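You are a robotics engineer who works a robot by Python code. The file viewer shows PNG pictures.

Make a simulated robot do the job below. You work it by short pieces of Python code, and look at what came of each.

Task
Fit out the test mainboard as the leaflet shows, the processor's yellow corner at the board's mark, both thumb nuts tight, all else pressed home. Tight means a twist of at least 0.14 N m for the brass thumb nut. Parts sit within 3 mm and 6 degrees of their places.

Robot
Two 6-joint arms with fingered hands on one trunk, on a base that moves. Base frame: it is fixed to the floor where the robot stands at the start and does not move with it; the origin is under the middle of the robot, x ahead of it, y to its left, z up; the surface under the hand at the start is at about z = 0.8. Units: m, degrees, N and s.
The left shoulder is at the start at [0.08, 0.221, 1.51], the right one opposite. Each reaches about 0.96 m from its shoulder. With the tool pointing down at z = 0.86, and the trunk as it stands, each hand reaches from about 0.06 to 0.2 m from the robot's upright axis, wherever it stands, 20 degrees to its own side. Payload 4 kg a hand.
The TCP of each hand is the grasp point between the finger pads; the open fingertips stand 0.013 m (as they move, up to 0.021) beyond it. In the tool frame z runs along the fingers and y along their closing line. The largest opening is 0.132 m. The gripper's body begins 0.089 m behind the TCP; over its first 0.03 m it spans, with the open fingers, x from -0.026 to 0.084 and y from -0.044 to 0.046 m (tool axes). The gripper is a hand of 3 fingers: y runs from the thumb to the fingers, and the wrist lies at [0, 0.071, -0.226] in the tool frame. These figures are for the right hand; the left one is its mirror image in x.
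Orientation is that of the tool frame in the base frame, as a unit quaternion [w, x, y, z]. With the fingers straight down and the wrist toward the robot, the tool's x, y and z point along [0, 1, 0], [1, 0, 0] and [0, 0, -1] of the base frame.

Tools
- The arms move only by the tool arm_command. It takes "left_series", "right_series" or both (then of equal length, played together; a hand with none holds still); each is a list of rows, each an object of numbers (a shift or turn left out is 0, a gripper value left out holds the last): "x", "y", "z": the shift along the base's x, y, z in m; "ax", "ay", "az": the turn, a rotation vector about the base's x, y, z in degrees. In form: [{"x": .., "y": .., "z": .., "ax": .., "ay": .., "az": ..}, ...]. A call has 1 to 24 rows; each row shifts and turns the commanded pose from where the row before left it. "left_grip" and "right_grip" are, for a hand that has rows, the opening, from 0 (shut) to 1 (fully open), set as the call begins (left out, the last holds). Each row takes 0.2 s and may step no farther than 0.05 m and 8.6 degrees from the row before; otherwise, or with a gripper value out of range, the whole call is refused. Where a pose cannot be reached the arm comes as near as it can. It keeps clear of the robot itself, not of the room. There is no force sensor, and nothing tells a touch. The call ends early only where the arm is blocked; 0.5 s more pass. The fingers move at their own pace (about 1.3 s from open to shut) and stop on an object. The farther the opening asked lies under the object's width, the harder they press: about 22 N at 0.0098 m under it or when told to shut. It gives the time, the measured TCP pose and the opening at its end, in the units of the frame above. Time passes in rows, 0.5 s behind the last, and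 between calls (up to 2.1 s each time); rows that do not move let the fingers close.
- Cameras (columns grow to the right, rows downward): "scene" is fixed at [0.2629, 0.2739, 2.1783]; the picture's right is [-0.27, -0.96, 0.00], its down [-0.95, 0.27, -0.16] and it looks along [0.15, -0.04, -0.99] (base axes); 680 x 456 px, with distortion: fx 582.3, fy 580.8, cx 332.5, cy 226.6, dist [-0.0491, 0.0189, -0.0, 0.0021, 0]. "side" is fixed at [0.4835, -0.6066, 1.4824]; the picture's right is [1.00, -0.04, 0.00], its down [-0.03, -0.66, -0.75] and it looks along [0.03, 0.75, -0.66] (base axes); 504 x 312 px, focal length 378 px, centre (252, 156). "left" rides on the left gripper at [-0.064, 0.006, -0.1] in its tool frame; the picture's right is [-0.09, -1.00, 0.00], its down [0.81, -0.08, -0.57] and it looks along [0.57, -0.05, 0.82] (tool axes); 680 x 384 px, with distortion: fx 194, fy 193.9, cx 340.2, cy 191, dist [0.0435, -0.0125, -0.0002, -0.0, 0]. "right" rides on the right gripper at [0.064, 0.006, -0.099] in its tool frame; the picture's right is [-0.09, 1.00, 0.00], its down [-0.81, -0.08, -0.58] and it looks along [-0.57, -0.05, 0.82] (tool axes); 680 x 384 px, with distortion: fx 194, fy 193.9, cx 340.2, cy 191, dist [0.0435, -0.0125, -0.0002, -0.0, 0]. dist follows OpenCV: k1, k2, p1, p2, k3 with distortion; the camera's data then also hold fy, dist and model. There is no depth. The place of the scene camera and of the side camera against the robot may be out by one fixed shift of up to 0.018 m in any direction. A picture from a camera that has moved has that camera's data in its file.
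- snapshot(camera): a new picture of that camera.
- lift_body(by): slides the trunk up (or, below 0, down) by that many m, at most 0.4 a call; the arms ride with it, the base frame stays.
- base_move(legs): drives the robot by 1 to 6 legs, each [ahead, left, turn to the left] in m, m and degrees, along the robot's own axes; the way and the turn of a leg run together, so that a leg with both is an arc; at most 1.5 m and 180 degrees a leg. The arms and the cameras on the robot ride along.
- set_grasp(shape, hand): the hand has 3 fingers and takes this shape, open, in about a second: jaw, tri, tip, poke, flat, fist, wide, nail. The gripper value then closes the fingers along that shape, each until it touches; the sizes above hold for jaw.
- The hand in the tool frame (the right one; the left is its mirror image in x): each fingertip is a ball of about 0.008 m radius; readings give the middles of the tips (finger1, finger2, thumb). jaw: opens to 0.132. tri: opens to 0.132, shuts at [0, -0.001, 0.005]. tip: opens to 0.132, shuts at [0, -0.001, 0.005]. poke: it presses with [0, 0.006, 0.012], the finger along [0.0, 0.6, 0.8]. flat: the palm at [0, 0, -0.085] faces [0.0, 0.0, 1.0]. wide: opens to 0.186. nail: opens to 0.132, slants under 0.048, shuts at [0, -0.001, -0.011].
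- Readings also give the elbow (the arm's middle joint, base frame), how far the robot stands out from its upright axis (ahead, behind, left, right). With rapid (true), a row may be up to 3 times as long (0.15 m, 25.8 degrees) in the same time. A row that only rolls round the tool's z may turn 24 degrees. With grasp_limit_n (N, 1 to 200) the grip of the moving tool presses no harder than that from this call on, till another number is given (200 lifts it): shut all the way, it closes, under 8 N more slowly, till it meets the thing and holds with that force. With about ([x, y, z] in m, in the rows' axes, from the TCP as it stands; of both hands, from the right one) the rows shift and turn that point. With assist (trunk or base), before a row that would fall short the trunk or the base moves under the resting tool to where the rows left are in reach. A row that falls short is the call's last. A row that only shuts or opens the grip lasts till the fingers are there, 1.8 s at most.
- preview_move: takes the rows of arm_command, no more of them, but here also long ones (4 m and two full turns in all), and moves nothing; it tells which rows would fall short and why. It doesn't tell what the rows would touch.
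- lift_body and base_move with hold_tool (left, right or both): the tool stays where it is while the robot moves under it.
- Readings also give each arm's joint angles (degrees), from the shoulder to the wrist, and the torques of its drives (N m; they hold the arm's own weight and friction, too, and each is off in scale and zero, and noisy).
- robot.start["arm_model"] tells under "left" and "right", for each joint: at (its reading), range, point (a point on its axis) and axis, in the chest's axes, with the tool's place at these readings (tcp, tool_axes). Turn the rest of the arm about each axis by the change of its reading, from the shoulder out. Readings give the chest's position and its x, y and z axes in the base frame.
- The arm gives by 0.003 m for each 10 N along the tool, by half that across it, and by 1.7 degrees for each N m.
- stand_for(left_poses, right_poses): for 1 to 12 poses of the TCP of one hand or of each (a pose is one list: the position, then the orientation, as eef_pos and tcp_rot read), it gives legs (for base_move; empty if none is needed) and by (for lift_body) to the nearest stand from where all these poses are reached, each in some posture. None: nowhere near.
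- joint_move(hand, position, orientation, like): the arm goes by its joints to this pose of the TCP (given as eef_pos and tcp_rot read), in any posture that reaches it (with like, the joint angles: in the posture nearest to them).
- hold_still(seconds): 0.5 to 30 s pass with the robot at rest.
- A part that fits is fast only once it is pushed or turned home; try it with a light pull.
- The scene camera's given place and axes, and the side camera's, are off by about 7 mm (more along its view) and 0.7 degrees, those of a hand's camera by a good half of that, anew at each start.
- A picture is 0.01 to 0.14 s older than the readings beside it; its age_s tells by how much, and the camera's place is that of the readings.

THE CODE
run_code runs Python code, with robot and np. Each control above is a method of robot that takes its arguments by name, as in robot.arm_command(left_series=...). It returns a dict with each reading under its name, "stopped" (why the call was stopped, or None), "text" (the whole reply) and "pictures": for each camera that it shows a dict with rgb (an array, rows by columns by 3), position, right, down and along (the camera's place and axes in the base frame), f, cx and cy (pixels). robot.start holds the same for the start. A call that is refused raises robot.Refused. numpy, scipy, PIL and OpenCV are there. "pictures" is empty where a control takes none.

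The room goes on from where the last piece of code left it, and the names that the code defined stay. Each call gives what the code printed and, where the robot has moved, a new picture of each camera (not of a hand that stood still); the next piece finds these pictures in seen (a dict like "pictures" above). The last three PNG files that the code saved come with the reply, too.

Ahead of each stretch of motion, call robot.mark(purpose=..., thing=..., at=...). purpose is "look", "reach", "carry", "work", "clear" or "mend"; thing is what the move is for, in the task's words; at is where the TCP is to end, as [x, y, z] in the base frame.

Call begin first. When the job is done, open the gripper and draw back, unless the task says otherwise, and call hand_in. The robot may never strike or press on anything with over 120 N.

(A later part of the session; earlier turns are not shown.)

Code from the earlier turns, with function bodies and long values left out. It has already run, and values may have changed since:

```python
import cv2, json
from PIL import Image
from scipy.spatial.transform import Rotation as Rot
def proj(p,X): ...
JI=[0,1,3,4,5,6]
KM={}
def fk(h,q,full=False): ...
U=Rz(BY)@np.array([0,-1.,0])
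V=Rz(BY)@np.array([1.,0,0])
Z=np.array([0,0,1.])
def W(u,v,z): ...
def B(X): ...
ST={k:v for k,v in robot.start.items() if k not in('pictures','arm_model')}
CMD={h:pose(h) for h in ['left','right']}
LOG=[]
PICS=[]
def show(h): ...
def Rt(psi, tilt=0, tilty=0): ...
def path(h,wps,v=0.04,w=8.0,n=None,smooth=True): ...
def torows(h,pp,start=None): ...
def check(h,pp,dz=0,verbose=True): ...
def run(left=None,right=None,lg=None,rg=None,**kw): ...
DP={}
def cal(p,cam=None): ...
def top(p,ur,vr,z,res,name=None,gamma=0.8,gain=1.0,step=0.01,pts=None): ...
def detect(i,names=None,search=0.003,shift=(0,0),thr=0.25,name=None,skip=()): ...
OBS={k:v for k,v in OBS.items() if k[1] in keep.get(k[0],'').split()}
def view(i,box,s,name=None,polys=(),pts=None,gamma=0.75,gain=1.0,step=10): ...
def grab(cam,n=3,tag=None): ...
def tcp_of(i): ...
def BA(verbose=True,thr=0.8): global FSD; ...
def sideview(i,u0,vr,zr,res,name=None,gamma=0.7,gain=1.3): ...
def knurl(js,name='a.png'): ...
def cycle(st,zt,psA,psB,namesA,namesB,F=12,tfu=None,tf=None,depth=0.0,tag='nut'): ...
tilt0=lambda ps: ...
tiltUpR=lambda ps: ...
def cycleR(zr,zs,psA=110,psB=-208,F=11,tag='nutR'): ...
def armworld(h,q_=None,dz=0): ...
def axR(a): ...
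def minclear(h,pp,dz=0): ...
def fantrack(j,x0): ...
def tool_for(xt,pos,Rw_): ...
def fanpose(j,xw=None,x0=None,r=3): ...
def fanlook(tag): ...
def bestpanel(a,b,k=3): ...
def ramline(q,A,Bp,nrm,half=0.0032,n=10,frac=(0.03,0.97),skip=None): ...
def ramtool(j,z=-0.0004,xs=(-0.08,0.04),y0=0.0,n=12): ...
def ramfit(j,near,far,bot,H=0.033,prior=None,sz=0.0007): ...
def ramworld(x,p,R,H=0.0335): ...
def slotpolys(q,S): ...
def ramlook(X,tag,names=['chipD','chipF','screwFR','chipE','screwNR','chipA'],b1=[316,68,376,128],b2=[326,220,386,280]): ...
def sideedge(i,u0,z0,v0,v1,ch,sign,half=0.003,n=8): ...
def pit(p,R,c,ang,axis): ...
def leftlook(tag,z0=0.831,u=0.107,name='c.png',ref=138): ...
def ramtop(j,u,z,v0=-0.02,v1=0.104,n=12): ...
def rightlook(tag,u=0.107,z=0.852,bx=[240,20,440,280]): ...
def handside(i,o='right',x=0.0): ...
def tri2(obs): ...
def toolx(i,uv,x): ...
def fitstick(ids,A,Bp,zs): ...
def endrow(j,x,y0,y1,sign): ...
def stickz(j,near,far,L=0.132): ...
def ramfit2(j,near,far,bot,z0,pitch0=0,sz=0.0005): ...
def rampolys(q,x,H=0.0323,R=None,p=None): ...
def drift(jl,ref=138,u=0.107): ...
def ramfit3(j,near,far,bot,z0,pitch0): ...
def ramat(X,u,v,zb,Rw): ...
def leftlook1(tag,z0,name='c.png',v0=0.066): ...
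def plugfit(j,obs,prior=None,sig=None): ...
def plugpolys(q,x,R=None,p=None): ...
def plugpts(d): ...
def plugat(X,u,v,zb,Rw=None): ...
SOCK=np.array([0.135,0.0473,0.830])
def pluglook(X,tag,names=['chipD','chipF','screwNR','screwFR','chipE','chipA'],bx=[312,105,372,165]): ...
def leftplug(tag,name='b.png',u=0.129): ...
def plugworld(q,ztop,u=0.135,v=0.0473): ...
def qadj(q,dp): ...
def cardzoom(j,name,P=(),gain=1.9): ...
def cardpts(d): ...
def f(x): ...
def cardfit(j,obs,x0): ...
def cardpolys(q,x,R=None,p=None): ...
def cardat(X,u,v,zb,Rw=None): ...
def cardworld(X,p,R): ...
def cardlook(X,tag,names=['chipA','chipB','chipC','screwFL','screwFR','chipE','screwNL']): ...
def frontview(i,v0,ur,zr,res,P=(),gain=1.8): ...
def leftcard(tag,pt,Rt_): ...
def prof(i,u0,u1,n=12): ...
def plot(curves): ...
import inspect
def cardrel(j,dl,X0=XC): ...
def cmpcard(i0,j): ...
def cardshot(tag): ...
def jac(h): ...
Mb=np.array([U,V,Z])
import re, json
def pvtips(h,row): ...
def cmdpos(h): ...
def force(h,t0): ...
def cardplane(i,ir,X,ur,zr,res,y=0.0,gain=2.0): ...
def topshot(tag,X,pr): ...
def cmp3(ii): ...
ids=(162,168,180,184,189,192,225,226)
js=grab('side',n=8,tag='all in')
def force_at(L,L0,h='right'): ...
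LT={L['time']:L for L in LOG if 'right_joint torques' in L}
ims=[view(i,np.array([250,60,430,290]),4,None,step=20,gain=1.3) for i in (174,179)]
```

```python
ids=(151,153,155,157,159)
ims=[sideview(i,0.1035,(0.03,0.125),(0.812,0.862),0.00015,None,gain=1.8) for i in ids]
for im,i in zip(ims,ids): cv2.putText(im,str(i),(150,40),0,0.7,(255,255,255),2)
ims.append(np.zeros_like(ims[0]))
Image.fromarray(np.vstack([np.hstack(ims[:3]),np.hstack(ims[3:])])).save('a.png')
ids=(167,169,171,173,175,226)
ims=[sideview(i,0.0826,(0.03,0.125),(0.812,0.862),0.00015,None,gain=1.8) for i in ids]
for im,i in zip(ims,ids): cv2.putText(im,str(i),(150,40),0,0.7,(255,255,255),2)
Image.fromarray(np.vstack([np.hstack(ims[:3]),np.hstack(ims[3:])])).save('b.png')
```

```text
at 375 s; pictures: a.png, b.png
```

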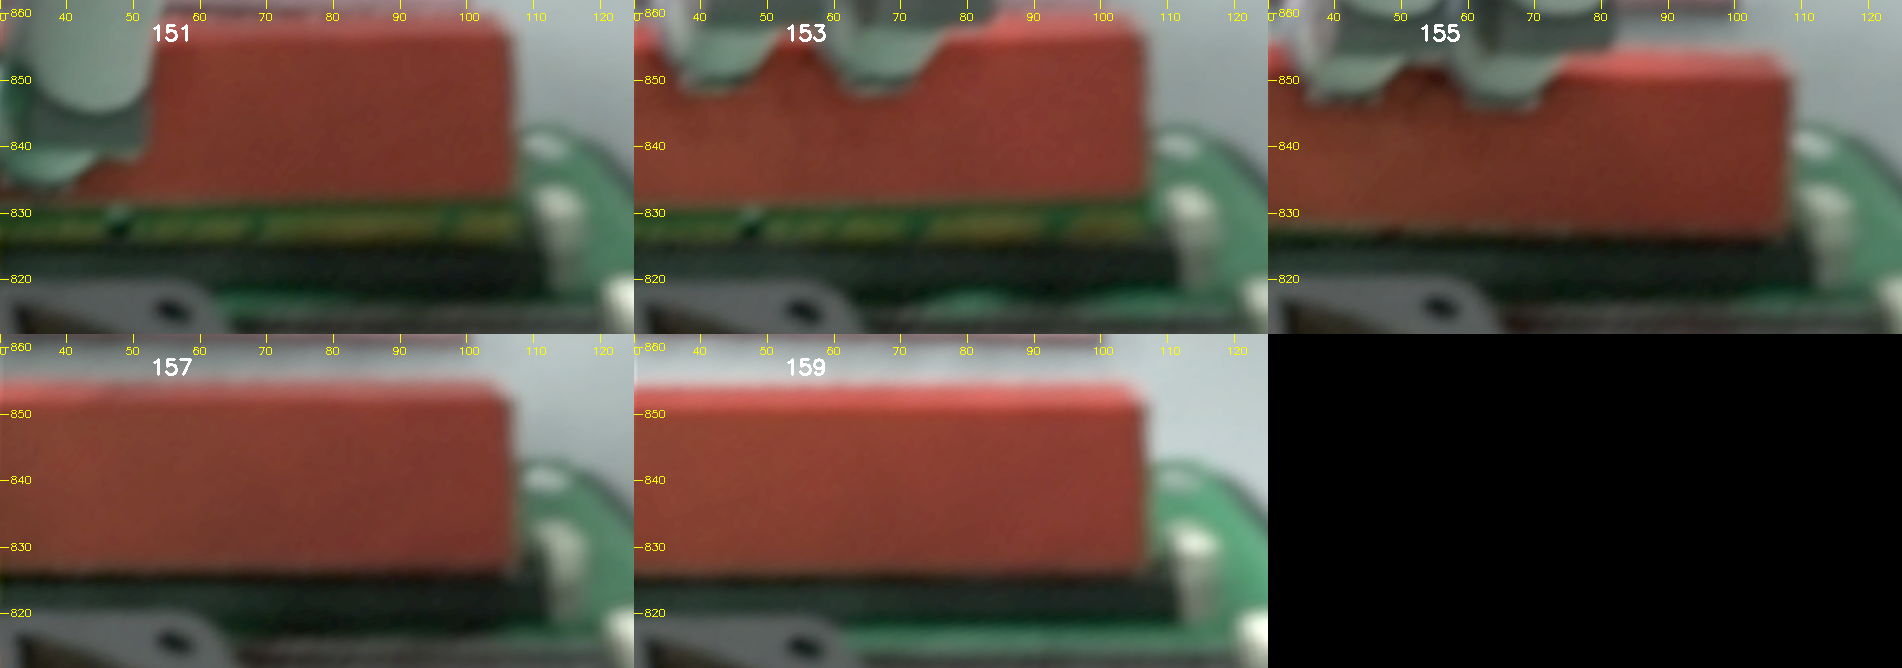

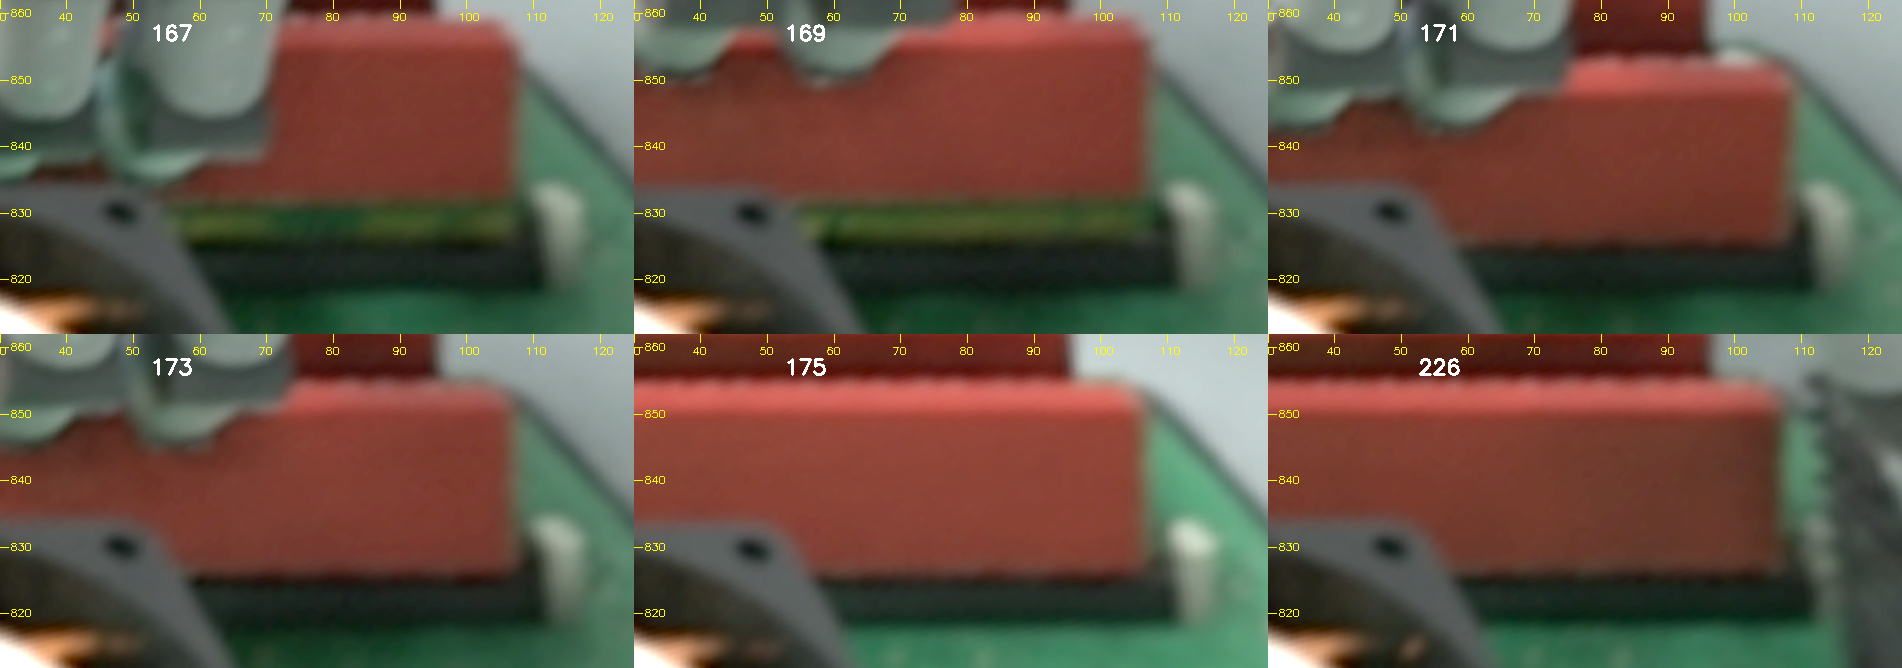

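```python
cand=[]
for i in range(0,182):
    pp_=PICS[i]
    if pp_.get('cam') in ('left','right'):
        try:
            q=cal(i); P=W(0.135,0.047,0.828); d=np.linalg.norm(P-np.array(q['position'])); uv=proj(q,P[None])[0]
            if 20<uv[0]<660 and 20<uv[1]<364 and (P-np.array(q['position']))@np.array(q['along'])>0: cand.append((round(float(d),3),i,pp_['cam'],pp_.get('tag'),np.round(B(np.array(q['position']))*1e3).tolist(),np.round(uv).tolist()))
        except Exception as e: pass
for c_ in sorted(cand,key=lambda x:x[0])[:45]: print(c_)
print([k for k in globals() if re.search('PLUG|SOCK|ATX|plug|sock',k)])
```

```text
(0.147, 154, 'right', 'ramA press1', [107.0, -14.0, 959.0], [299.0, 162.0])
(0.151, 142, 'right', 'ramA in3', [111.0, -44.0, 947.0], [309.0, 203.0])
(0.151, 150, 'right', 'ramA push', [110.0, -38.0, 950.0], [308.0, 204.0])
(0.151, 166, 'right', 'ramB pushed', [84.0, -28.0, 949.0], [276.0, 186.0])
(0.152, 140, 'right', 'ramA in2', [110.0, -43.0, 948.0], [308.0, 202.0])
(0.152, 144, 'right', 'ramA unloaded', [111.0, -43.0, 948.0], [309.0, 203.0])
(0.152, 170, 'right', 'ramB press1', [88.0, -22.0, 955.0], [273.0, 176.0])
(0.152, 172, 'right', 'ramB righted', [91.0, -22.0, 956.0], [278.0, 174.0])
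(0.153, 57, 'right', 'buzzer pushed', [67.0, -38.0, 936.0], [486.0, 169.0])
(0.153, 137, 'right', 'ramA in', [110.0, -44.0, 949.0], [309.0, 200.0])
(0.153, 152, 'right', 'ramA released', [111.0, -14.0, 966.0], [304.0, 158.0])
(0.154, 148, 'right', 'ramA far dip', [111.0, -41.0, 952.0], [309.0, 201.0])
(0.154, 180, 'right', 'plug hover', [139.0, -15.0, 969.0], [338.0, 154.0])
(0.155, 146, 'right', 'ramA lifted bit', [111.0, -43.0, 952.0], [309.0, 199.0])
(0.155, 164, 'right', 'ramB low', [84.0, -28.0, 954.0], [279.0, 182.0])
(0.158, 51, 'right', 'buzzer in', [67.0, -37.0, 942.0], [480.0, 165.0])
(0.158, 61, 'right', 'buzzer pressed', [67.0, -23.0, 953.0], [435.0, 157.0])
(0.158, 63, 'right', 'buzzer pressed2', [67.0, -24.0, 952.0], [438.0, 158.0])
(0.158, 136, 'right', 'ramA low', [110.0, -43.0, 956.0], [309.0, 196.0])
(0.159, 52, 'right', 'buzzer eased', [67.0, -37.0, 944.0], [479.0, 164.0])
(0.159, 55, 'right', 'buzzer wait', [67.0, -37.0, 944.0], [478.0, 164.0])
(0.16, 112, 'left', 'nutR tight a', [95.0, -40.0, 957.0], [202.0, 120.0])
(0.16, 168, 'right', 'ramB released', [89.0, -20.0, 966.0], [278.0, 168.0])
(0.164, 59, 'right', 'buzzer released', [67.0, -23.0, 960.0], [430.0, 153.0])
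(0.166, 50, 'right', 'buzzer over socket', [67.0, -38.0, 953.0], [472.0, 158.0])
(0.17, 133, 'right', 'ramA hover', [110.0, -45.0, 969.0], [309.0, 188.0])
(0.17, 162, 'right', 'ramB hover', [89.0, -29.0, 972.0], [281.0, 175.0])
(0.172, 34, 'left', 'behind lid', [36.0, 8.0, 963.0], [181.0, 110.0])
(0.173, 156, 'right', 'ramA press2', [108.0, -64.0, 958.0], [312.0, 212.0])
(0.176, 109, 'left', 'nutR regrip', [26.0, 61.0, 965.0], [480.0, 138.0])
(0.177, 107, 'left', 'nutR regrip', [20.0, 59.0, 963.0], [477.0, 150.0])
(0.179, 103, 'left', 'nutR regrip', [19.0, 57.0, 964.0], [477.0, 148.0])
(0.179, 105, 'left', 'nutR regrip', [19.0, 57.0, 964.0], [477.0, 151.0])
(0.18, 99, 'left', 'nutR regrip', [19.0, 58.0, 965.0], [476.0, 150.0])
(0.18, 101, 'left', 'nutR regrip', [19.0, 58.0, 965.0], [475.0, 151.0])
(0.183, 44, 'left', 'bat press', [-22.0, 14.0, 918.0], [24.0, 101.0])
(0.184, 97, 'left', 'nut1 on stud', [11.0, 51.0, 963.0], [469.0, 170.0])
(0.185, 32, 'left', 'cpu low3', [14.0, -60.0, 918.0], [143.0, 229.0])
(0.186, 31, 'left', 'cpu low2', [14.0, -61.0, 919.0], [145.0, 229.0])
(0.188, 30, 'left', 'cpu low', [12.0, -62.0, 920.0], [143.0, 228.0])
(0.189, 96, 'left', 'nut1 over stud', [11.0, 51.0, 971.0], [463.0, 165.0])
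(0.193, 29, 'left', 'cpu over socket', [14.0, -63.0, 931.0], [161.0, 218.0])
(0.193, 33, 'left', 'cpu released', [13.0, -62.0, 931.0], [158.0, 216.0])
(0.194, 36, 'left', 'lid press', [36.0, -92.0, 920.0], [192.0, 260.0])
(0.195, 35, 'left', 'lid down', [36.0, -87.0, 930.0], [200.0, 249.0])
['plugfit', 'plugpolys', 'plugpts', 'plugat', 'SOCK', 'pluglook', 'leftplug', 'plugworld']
at 375 s; pictures: none, as the robot has not moved
```

```python
print(SOCK)
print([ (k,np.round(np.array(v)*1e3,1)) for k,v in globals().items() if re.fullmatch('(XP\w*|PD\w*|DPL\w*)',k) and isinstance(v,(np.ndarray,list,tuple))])
ids=(57,61,34,109,44,30)
ims=[]
for i in ids:
    im=sideview(i,0.129,(0.01,0.085),(0.808,0.845),0.00012,None,gain=1.0); cv2.putText(im,str(i),(150,40),0,0.7,(255,255,255),2); ims.append(im)
Image.fromarray(np.vstack([np.hstack(ims[:3]),np.hstack(ims[3:])])).save('a.png')
ims=[]
for i in (57,61,133,154,162,180,109,44):
    im=top(i,(0.12,0.15),(0.012,0.085),0.828,0.00013,gain=1.0,step=0.005); cv2.putText(im,str(i),(150,40),0,0.7,(255,255,255),2); ims.append(im)
Image.fromarray(np.hstack(ims)).save('b.png')
im=sideview(181,0.13,(0.035,0.08),(0.835,0.875),0.00005,'c.png',gain=2.2)
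```

```text
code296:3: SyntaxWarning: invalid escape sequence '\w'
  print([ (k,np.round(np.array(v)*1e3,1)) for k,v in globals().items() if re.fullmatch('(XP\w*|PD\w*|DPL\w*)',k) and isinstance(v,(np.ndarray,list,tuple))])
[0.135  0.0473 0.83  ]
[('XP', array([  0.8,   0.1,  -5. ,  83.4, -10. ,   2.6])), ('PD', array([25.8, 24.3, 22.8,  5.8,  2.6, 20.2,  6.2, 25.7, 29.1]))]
at 375 s; pictures: a.png, b.png, c.png
```

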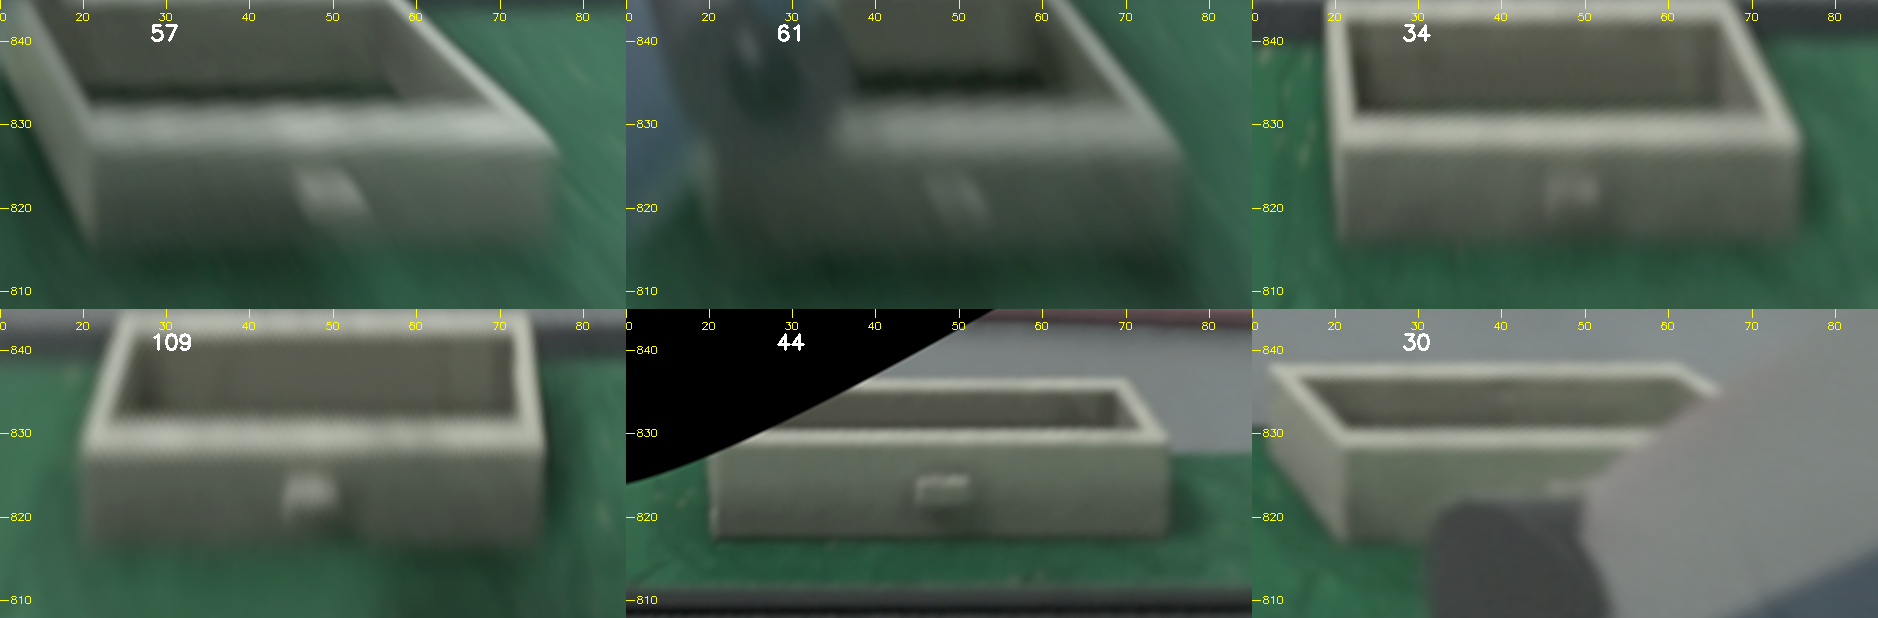

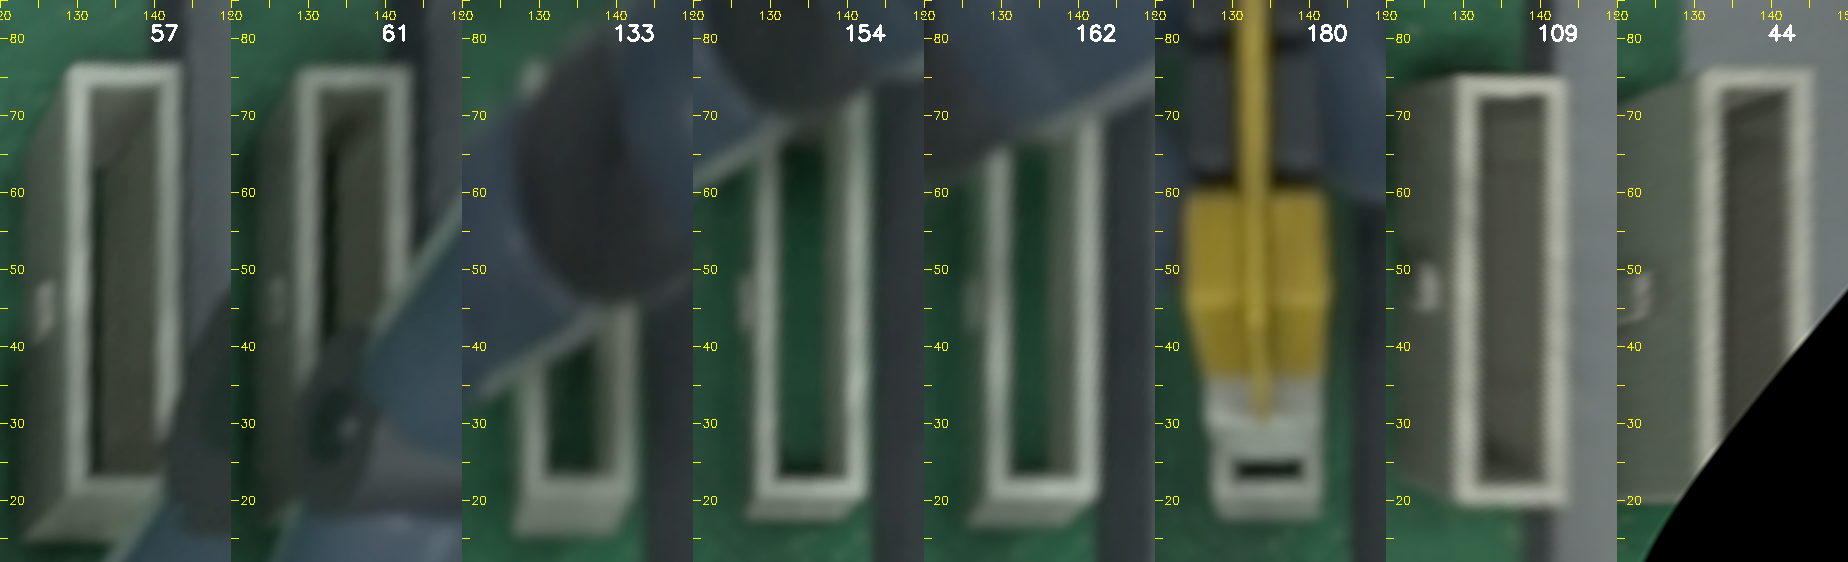

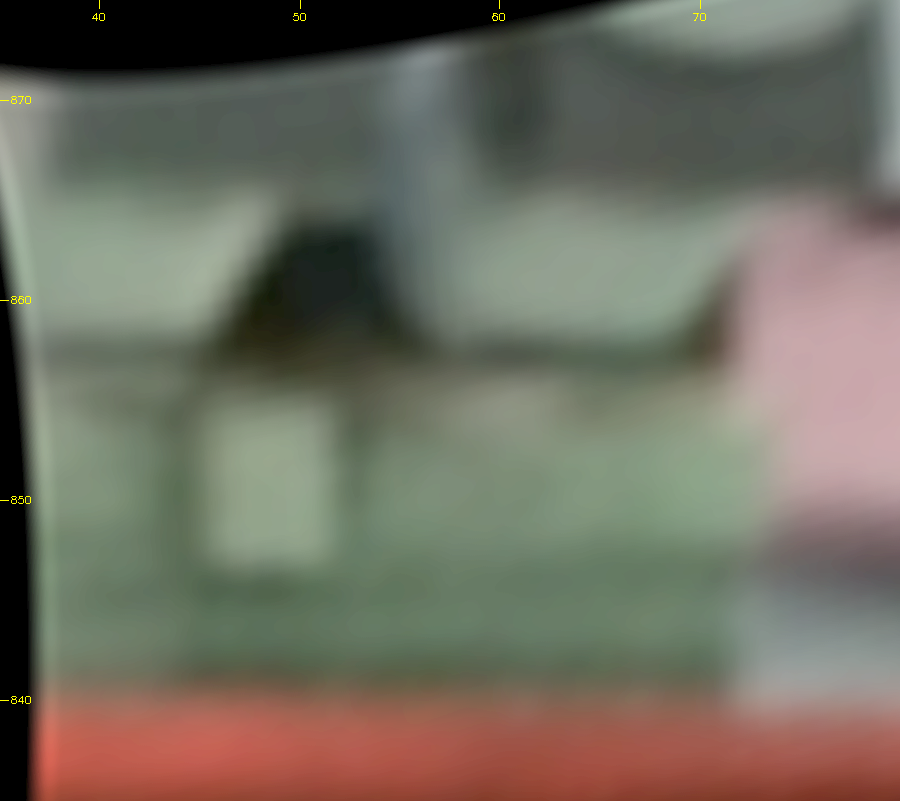

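```python
p,R=CMD['right']
for psi,tilt in ((0,4.5),(0,10),(0,15),(30,4),(60,4),(90,4)):
    for P in (W(0.03,0.09,0.903),W(0.08,0.07,0.898),W(0.138,0.047,0.885),W(0.138,0.047,0.865)):
        print(psi,tilt,np.round(B(P)*1e3),end=' '); check('right',[(P,Rt(psi,tilt))]*4)
print(KM['right']['lim'])
```

```text
0 4.5 [ 30.  90. 903.] right n 4 BAD min [ -25.   14.   71.   16. -118.   29.] max [ -25.   14.   71.   16. -118.   29.] end [ -25.   14.   71.   16. -118.   29.] e 0.0000
0 4.5 [ 80.  70. 898.] right n 4 BAD min [ -20.    8.   79.   14. -120.   24.] max [ -20.    8.   79.   14. -120.   24.] end [ -20.    8.   79.   14. -120.   24.] e 0.0000
0 4.5 [138.  47. 885.] right n 4 BAD min [ -14.    2.   84.    9. -121.   16.] max [ -14.    2.   84.    9. -121.   16.] end [ -14.    2.   84.    9. -121.   16.] e 0.0000
0 4.5 [138.  47. 865.] right n 4 BAD min [ -14.    3.   80.    9. -117.   15.] max [ -14.    3.   80.    9. -117.   15.] end [ -14.    3.   80.    9. -117.   15.] e 0.0000
0 10 [ 30.  90. 903.] right n 4 ok min [ -27.   11.   77.   14. -115.   29.] max [ -27.   11.   77.   14. -115.   29.] end [ -27.   11.   77.   14. -115.   29.] e 0.0000
0 10 [ 80.  70. 898.] right n 4 BAD min [ -22.    5.   84.   12. -117.   24.] max [ -22.    5.   84.   12. -117.   24.] end [ -22.    5.   84.   12. -117.   24.] e 0.0000
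0 10 [138.  47. 885.] right n 4 BAD min [ -15.   -1.   88.    8. -117.   16.] max [ -15.   -1.   88.    8. -117.   16.] end [ -15.   -1.   88.    8. -117.   16.] e 0.0000
0 10 [138.  47. 865.] right n 4 ok min [ -15.   -1.   84.    8. -113.   16.] max [ -15.   -1.   84.    8. -113.   16.] end [ -15.   -1.   84.    8. -113.   16.] e 0.0000
0 15 [ 30.  90. 903.] right n 4 ok min [ -28.    8.   81.   12. -111.   30.] max [ -28.    8.   81.   12. -111.   30.] end [ -28.    8.   81.   12. -111.   30.] e 0.0000
0 15 [ 80.  70. 898.] right n 4 ok min [ -23.    2.   88.   10. -113.   25.] max [ -23.    2.   88.   10. -113.   25.] end [ -23.    2.   88.   10. -113.   25.] e 0.0000
0 15 [138.  47. 885.] right n 4 ok min [ -15.   -4.   92.    7. -112.   17.] max [ -15.   -4.   92.    7. -112.   17.] end [ -15.   -4.   92.    7. -112.   17.] e 0.0000
0 15 [138.  47. 865.] right n 4 ok min [ -15.   -4.   88.    7. -109.   16.] max [ -15.   -4.   88.    7. -109.   16.] end [ -15.   -4.   88.    7. -109.   16.] e 0.0000
30 4 [ 30.  90. 903.] right n 4 BAD min [ -29.   16.   69.   -1. -121.   -2.] max [ -29.   16.   69.   -1. -121.   -2.] end [ -29.   16.   69.   -1. -121.   -2.] e 0.0000
30 4 [ 80.  70. 898.] right n 4 BAD min [ -24.    9.   78.   -4. -123.   -7.] max [ -24.    9.   78.   -4. -123.   -7.] end [ -24.    9.   78.   -4. -123.   -7.] e 0.0000
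30 4 [138.  47. 885.] right n 4 BAD min [ -18.    3.   83.   -8. -121.  -14.] max [ -18.    3.   83.   -8. -121.  -14.] end [ -18.    3.   83.   -8. -121.  -14.] e 0.0000
30 4 [138.  47. 865.] right n 4 BAD min [ -18.    3.   79.   -8. -118.  -14.] max [ -18.    3.   79.   -8. -118.  -14.] end [ -18.    3.   79.   -8. -118.  -14.] e 0.0000
60 4 [ 30.  90. 903.] right n 4 BAD min [ -32.   15.   71.  -18. -117.  -32.] max [ -32.   15.   71.  -18. -117.  -32.] end [ -32.   15.   71.  -18. -117.  -32.] e 0.0000
60 4 [ 80.  70. 898.] right n 4 BAD min [ -28.    8.   80.  -21. -117.  -37.] max [ -28.    8.   80.  -21. -117.  -37.] end [ -28.    8.   80.  -21. -117.  -37.] e 0.0000
60 4 [138.  47. 885.] right n 4 ok min [ -22.    1.   86.  -24. -114.  -43.] max [ -22.    1.   86.  -24. -114.  -43.] end [ -22.    1.   86.  -24. -114.  -43.] e 0.0000
60 4 [138.  47. 865.] right n 4 ok min [ -22.    1.   81.  -23. -111.  -41.] max [ -22.    1.   81.  -23. -111.  -41.] end [ -22.    1.   81.  -23. -111.  -41.] e 0.0000
90 4 [ 30.  90. 903.] right n 4 ok min [ -35.   11.   76.  -30. -107.  -59.] max [ -35.   11.   76.  -30. -107.  -59.] end [ -35.   11.   76.  -30. -107.  -59.] e 0.0000
90 4 [ 80.  70. 898.] right n 4 ok min [ -30.    4.   84.  -32. -106.  -64.] max [ -30.    4.   84.  -32. -106.  -64.] end [ -30.    4.   84.  -32. -106.  -64.] e 0.0000
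90 4 [138.  47. 885.] right n 4 ok min [ -24.   -3.   89.  -33. -101.  -68.] max [ -24.   -3.   89.  -33. -101.  -68.] end [ -24.   -3.   89.  -33. -101.  -68.] e 0.0000
90 4 [138.  47. 865.] right n 4 ok min [-24.  -2.  85. -33. -98. -66.] max [-24.  -2.  85. -33. -98. -66.] end [-24.  -2.  85. -33. -98. -66.] e 0.0000
[[-107.  107.]
 [ -66.  124.]
 [   2.  147.]
 [-164.  164.]
 [-115.  115.]
 [-172.  172.]]
at 375 s; pictures: none, as the robot has not moved
```

```python
p,R=CMD['right']
def tl(d): return Rot.from_rotvec(np.radians(d)*U).as_matrix()@R
pe=W(0.1400,0.0465,0.8715)
wps=[(W(-0.0213,0.1083,0.8935),R),(W(-0.0210,0.1075,0.9020),tl(1.5)),(W(-0.005,0.100,0.906),tl(6.5)),(W(0.07,0.072,0.902),tl(10.5)),(W(0.135,0.048,0.882),tl(10.5)),(pe,tl(10.5))]
pp=path('right',wps,v=[0.006,0.006,0.015,0.032,0.028,0.008],w=4)
ok=check('right',pp); t=robot.preview_move(right_series=torows('right',pp))['text']; print(t[:60])
if ok and t.startswith('every row is in reach'):
    robot.mark(purpose='reach',thing='power plug',at=[float(x) for x in pe])
    r=run(right=pp); show('right')
    j=grab('right',n=6,tag='plug_again'); jl=grab('left',n=8,tag='plug_again_l'); DP[jl]=DP[193].copy()
    for k in ['position','right','down','along']: PICS[jl][k]=np.array(PICS[193][k]).copy()
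    print(j,jl,B(tcp_of(j)[0])*1e3, list(LM.keys()) if 'LM' in globals() else '')
    Image.fromarray(np.hstack([view(i,np.array([140,100,235,190]),10,None,step=5,gain=1.8) for i in (234,jl)])).save('c.png')
    q=cal(j); view(j,np.array([240,60,440,280]),5,'a.png',step=20,gain=1.4,polys=plugworld(q,0.859))
```

```text
right n 13 ok min [ -30.   -4.   56.    7. -113.   16.] max [ -15.   22.   91.   18. -110.   33.] end [ -15.   -4.   90.    7. -110.   16.] e 0.0000
every row is in reach
right fingertips at the last pose, as 
right t 378.6 uvz [0.1417 0.0455 0.8719] psi 0.2 zax [0.0058 0.2594] w 0.0 
   meas-cmd mm [ 1.7 -1.   0.4] rot [-0.2  -0.03 -0.01] q [-15.4, -4.5, 0.0, 90.2, 6.4, -109.8, 16.2] tq [2.08, 8.85, 1.82, 6.83, 0.05, -0.58, -0.19] 
   tips [[0.0127, 0.0009, 0.0044], [-0.0118, 0.0003, 0.0041], [-0.0001, -0.0015, 0.0009]] chest [0.2075, -0.0088, 1.5488]
236 237 [141.1435  46.1054 872.3285]
at 379 s; pictures: scene, right, side, c.png, a.png
```

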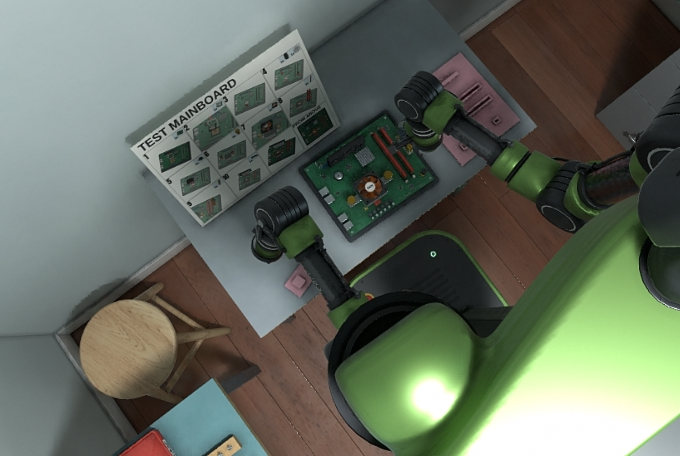

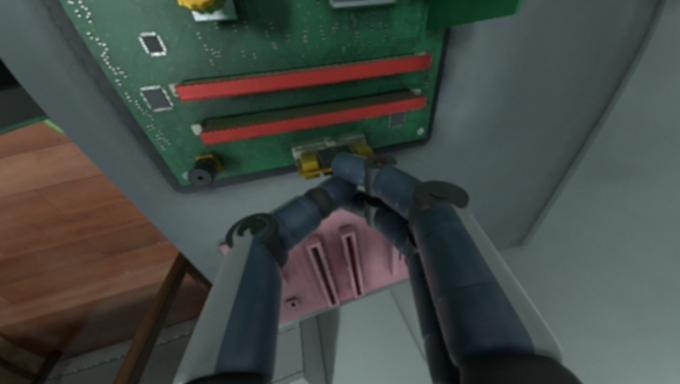

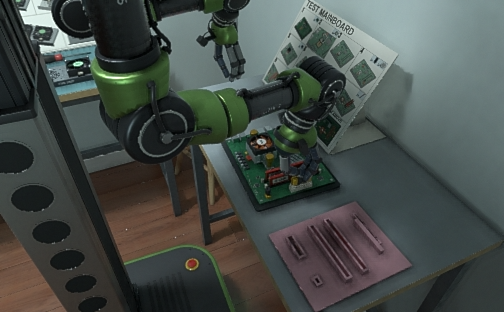

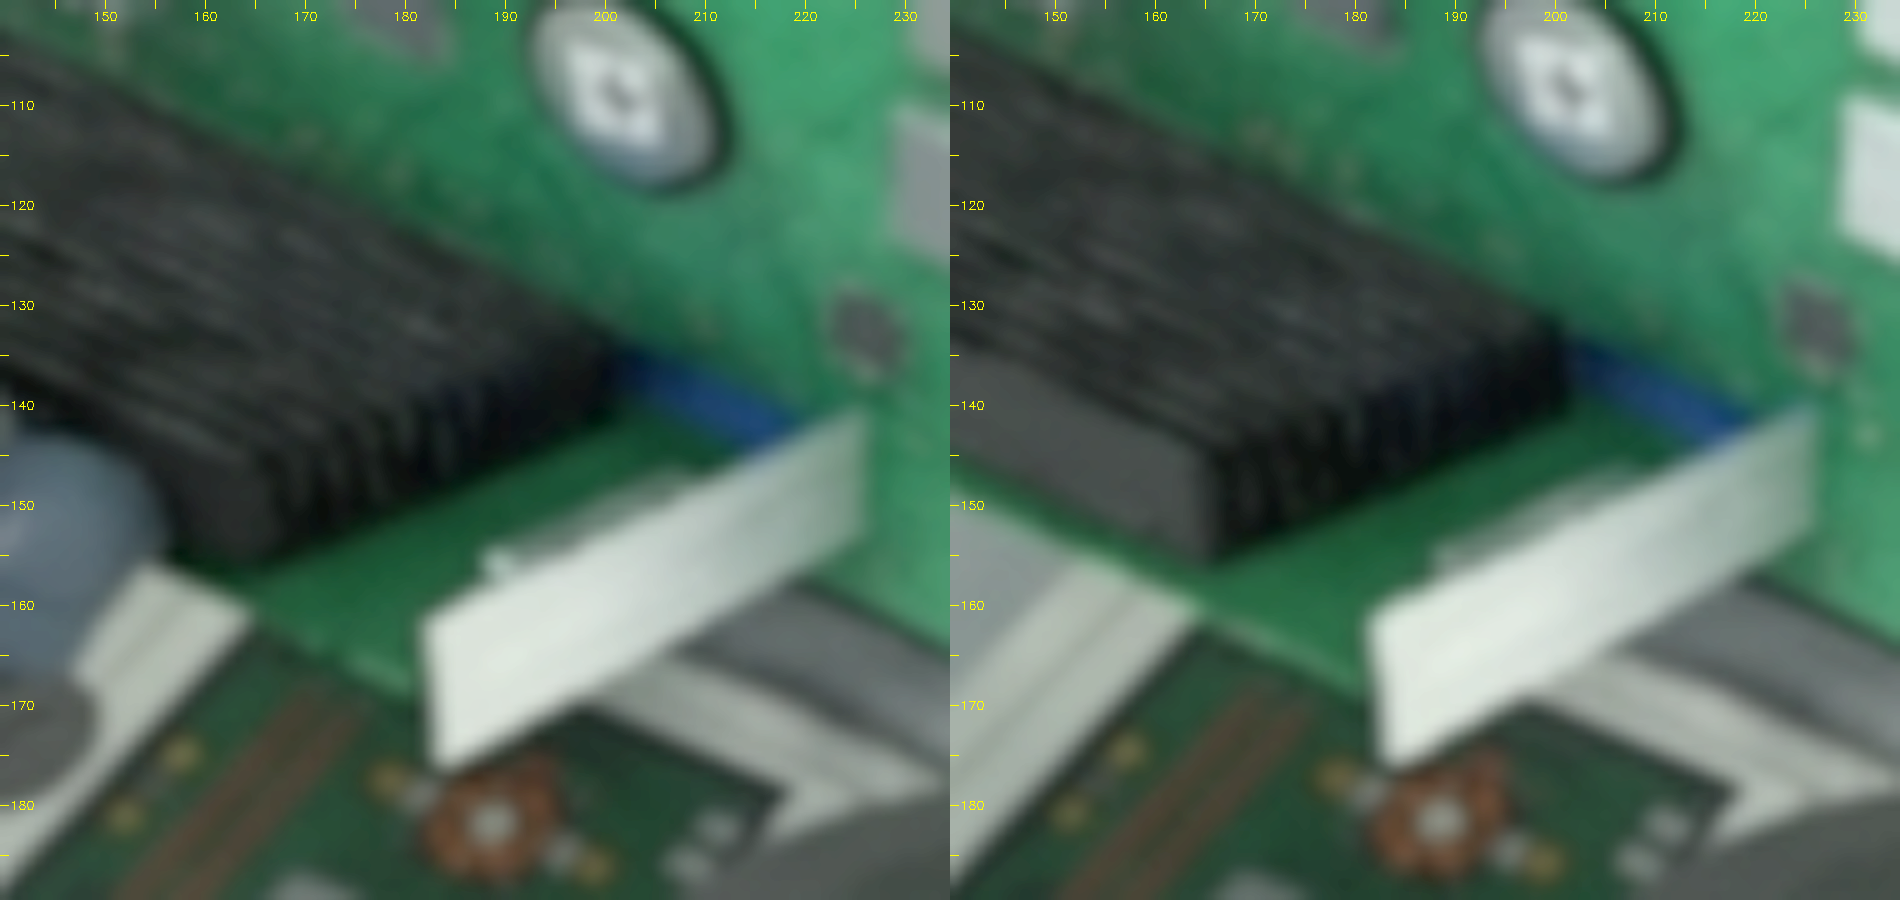

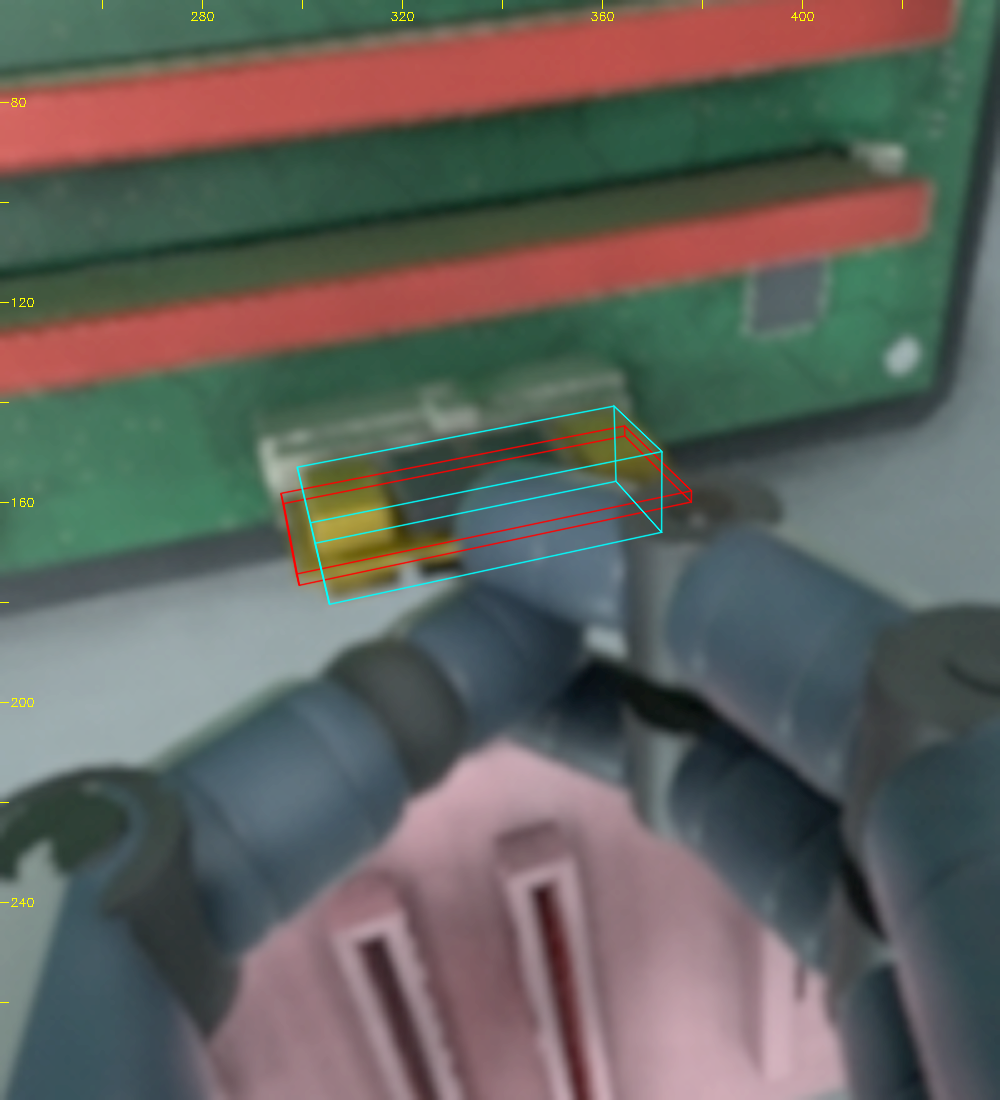

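```python
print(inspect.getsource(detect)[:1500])
T=detect(236,['screwFR','chipE','chipD','chipF','chipG','screwNR'] if False else None,search=0.002,thr=0.3) if detect.__defaults__ and len(detect.__defaults__)>=3 and detect.__defaults__[0] is None else None
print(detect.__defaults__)
```

```text
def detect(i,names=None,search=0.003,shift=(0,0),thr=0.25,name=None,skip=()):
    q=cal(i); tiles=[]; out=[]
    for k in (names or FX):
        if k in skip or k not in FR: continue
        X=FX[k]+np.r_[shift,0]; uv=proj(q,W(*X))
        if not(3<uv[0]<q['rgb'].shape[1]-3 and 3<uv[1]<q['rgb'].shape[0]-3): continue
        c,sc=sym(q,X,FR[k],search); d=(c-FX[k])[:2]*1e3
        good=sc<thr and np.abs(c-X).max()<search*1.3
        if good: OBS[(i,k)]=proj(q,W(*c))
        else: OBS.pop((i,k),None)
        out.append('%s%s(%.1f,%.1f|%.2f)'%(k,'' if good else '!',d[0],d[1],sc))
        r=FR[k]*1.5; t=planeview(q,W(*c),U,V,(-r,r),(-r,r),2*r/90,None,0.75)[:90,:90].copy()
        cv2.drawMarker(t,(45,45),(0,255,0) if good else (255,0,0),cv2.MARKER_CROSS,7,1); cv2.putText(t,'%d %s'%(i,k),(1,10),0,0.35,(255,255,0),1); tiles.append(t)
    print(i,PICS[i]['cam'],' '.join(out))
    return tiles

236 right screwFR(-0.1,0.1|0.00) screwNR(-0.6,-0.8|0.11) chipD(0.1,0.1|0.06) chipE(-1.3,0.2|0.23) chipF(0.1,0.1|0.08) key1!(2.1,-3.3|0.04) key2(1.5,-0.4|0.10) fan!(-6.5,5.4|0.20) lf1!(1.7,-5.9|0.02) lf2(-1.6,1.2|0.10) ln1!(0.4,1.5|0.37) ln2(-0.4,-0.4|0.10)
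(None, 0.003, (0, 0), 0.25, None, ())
at 379 s; pictures: none, as the robot has not moved
```

```python
for k in ('key2','lf2','ln2','chipE'): OBS.pop((236,k),None)
BA(False); pt,Rt_=tcp_of(236); print(B(pt)*1e3,'cmd',B(CMD['right'][0])*1e3)
Tq=list(ST['right_joint torques'])
def plugshot(tag):
    j=grab('right',n=6,tag=tag); jl=grab('left',n=8,tag=tag+'_l'); DP[jl]=DP[193].copy()
    for k in ['position','right','down','along']: PICS[jl][k]=np.array(PICS[193][k]).copy()
    T=detect(j,['screwFR','screwNR','chipD','chipF'],search=0.002,thr=0.3); BA(False)
    print(j,jl,'tcp',B(tcp_of(j)[0])*1e3,'cmd',B(CMD['right'][0])*1e3); return j,jl
p,R=CMD['right']; e=pt-p; e-=Z*(e@Z)
p1=W(0.1403,0.0463,0.8640)-e; p2=W(0.1408,0.0455,0.8565)-e
robot.mark(purpose='work',thing='power plug',at=[float(x) for x in p2])
r=run(right=path('right',[(p1,R)],v=0.003,smooth=False)); show('right'); force('right',Tq)
j1,jl1=plugshot('plug_light')
b=B(tcp_of(j1)[0])*1e3
if abs(b[0]-140.3)<2 and 864<b[2]<869.5:
    r=run(right=path('right',[(p2,R)],v=0.002,smooth=False)+[(p2,R)]); show('right'); force('right',Tq)
    j2,jl2=plugshot('plug_firm')
    ids=(237,jl1,jl2)
else: ids=(237,jl1)
ims=[sideview(i,0.129,(0.035,0.1),(0.832,0.882),0.00011,None,gain=1.6) for i in ids]
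Image.fromarray(np.hstack(ims)).save('a.png')
Image.fromarray(np.hstack([view(i-1,np.array([285,125,385,190]),6,None,step=10,gain=1.4) for i in ids])).save('b.png')
```

```text
[141.1207  46.1634 872.4448] cmd [140.   46.5 871.5]
right t 379.6 uvz [0.1405 0.0474 0.8713] psi 0.1 zax [0.0054 0.2635] w 0.0 
   meas-cmd mm [1.3 0.8 7.3] rot [-0.07 -0.25 -0.1 ] q [-15.4, -4.2, 0.0, 89.6, 6.5, -109.2, 16.2] tq [0.72, 4.21, 2.04, 1.78, 1.2, 0.15, -0.67] 
   tips [[0.0119, -0.0005, 0.002], [-0.0118, 0.0003, 0.0041], [-0.0001, -0.0015, 0.0009]] chest [0.2051, -0.0081, 1.5489]
F uvz [ -4.7   0.9 -17.4] res [ 0.1 -0.1  0.1  0.1  0.1 -0. ]
238 right screwFR(0.5,-0.3|0.01) screwNR(-0.0,-1.2|0.12) chipD(0.6,-0.0|0.04) chipF(0.6,-0.0|0.09)
238 239 tcp [140.3088  47.7982 871.3953] cmd [139.1793  46.6366 864.    ]
at 380 s; pictures: scene, side, a.png, b.png
```

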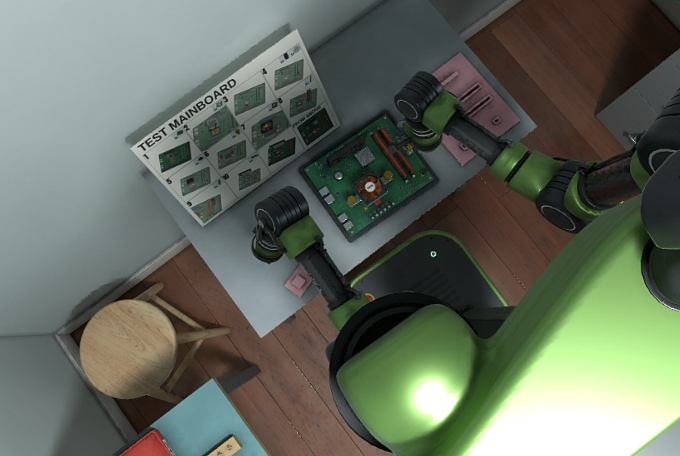

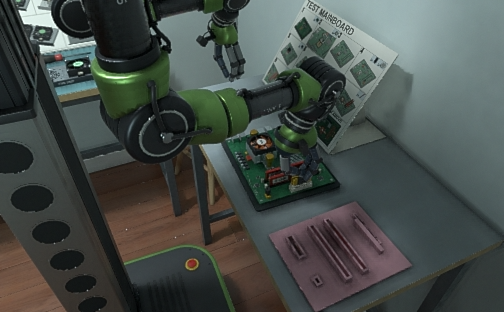

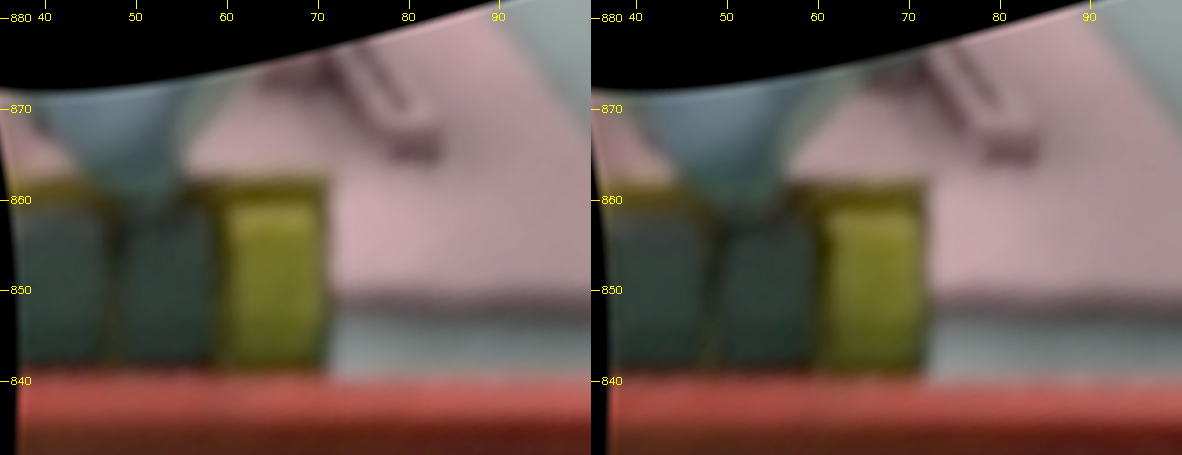

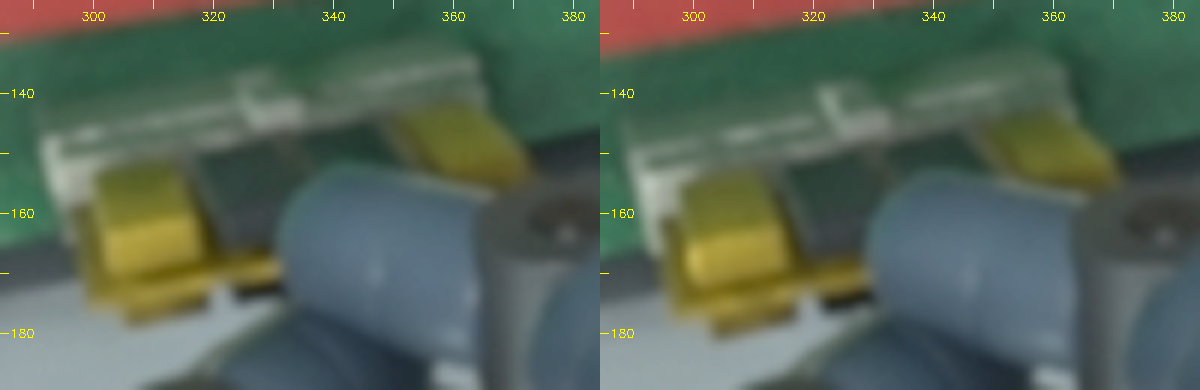

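```python
p,R=CMD['right']
p2=p+U*0.0030-V*0.0008-Z*0.0055
robot.mark(purpose='work',thing='power plug',at=[float(x) for x in p2])
r=run(right=path('right',[(p2,R)],v=0.002,smooth=False)+[(p2,R)]); show('right'); force('right',Tq)
j2,jl2=plugshot('plug_firm')
ids=(237,jl1,jl2)
ims=[sideview(i,0.129,(0.035,0.1),(0.832,0.882),0.00011,None,gain=1.6) for i in ids]
Image.fromarray(np.hstack(ims)).save('a.png')
Image.fromarray(np.hstack([view(i-1,np.array([285,125,385,190]),6,None,step=10,gain=1.4) for i in ids])).save('b.png')
for i in (189,226,237,jl1,jl2):
    e=sideedge(i,0.129,0.8625,0.061,0.069,[0,1,-1],-1,half=0.003,n=5); e2=sideedge(i,0.129,0.8405,0.076,0.095,[1,-1,0],-1,half=0.003,n=5)
    print(i,'plug top %.2f ram edge %.2f diff %.2f'%(e[:,2].mean(),e2[:,2].mean(),e[:,2].mean()-e2[:,2].mean()))
```

```text
right t 380.6 uvz [0.1414 0.0486 0.8714] psi 0.2 zax [-0.004   0.2693] w 0.0 
   meas-cmd mm [-0.8  2.7 12.9] rot [ 0.5  -0.41  0.16] q [-14.9, -4.3, 0.0, 89.4, 6.5, -108.8, 15.5] tq [1.49, -4.18, 2.36, -2.29, -0.25, 0.26, -0.21] 
   tips [[0.0119, -0.0005, 0.002], [-0.0118, 0.0003, 0.0041], [0.0002, -0.0016, 0.0]] chest [0.2044, -0.0087, 1.5491]
F uvz [  0.2  -3.9 -27.4] res [-0.3 -1.   1.1 -0.4  1.6 -0. ]
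240 right screwFR(0.4,1.0|0.01) screwNR(0.0,-1.0|0.13) chipD(0.2,0.2|0.03) chipF(0.4,0.2|0.09)
240 241 tcp [141.0958  48.1444 870.5904] cmd [142.1793  45.8366 858.5   ]
189 plug top 863.15 ram edge 840.09 diff 23.06
226 plug top 863.60 ram edge 840.41 diff 23.19
237 plug top 863.21 ram edge 840.51 diff 22.70
239 plug top 862.56 ram edge 840.14 diff 22.42
241 plug top 863.10 ram edge 840.23 diff 22.87
at 381 s; pictures: scene, side, a.png, b.png
```

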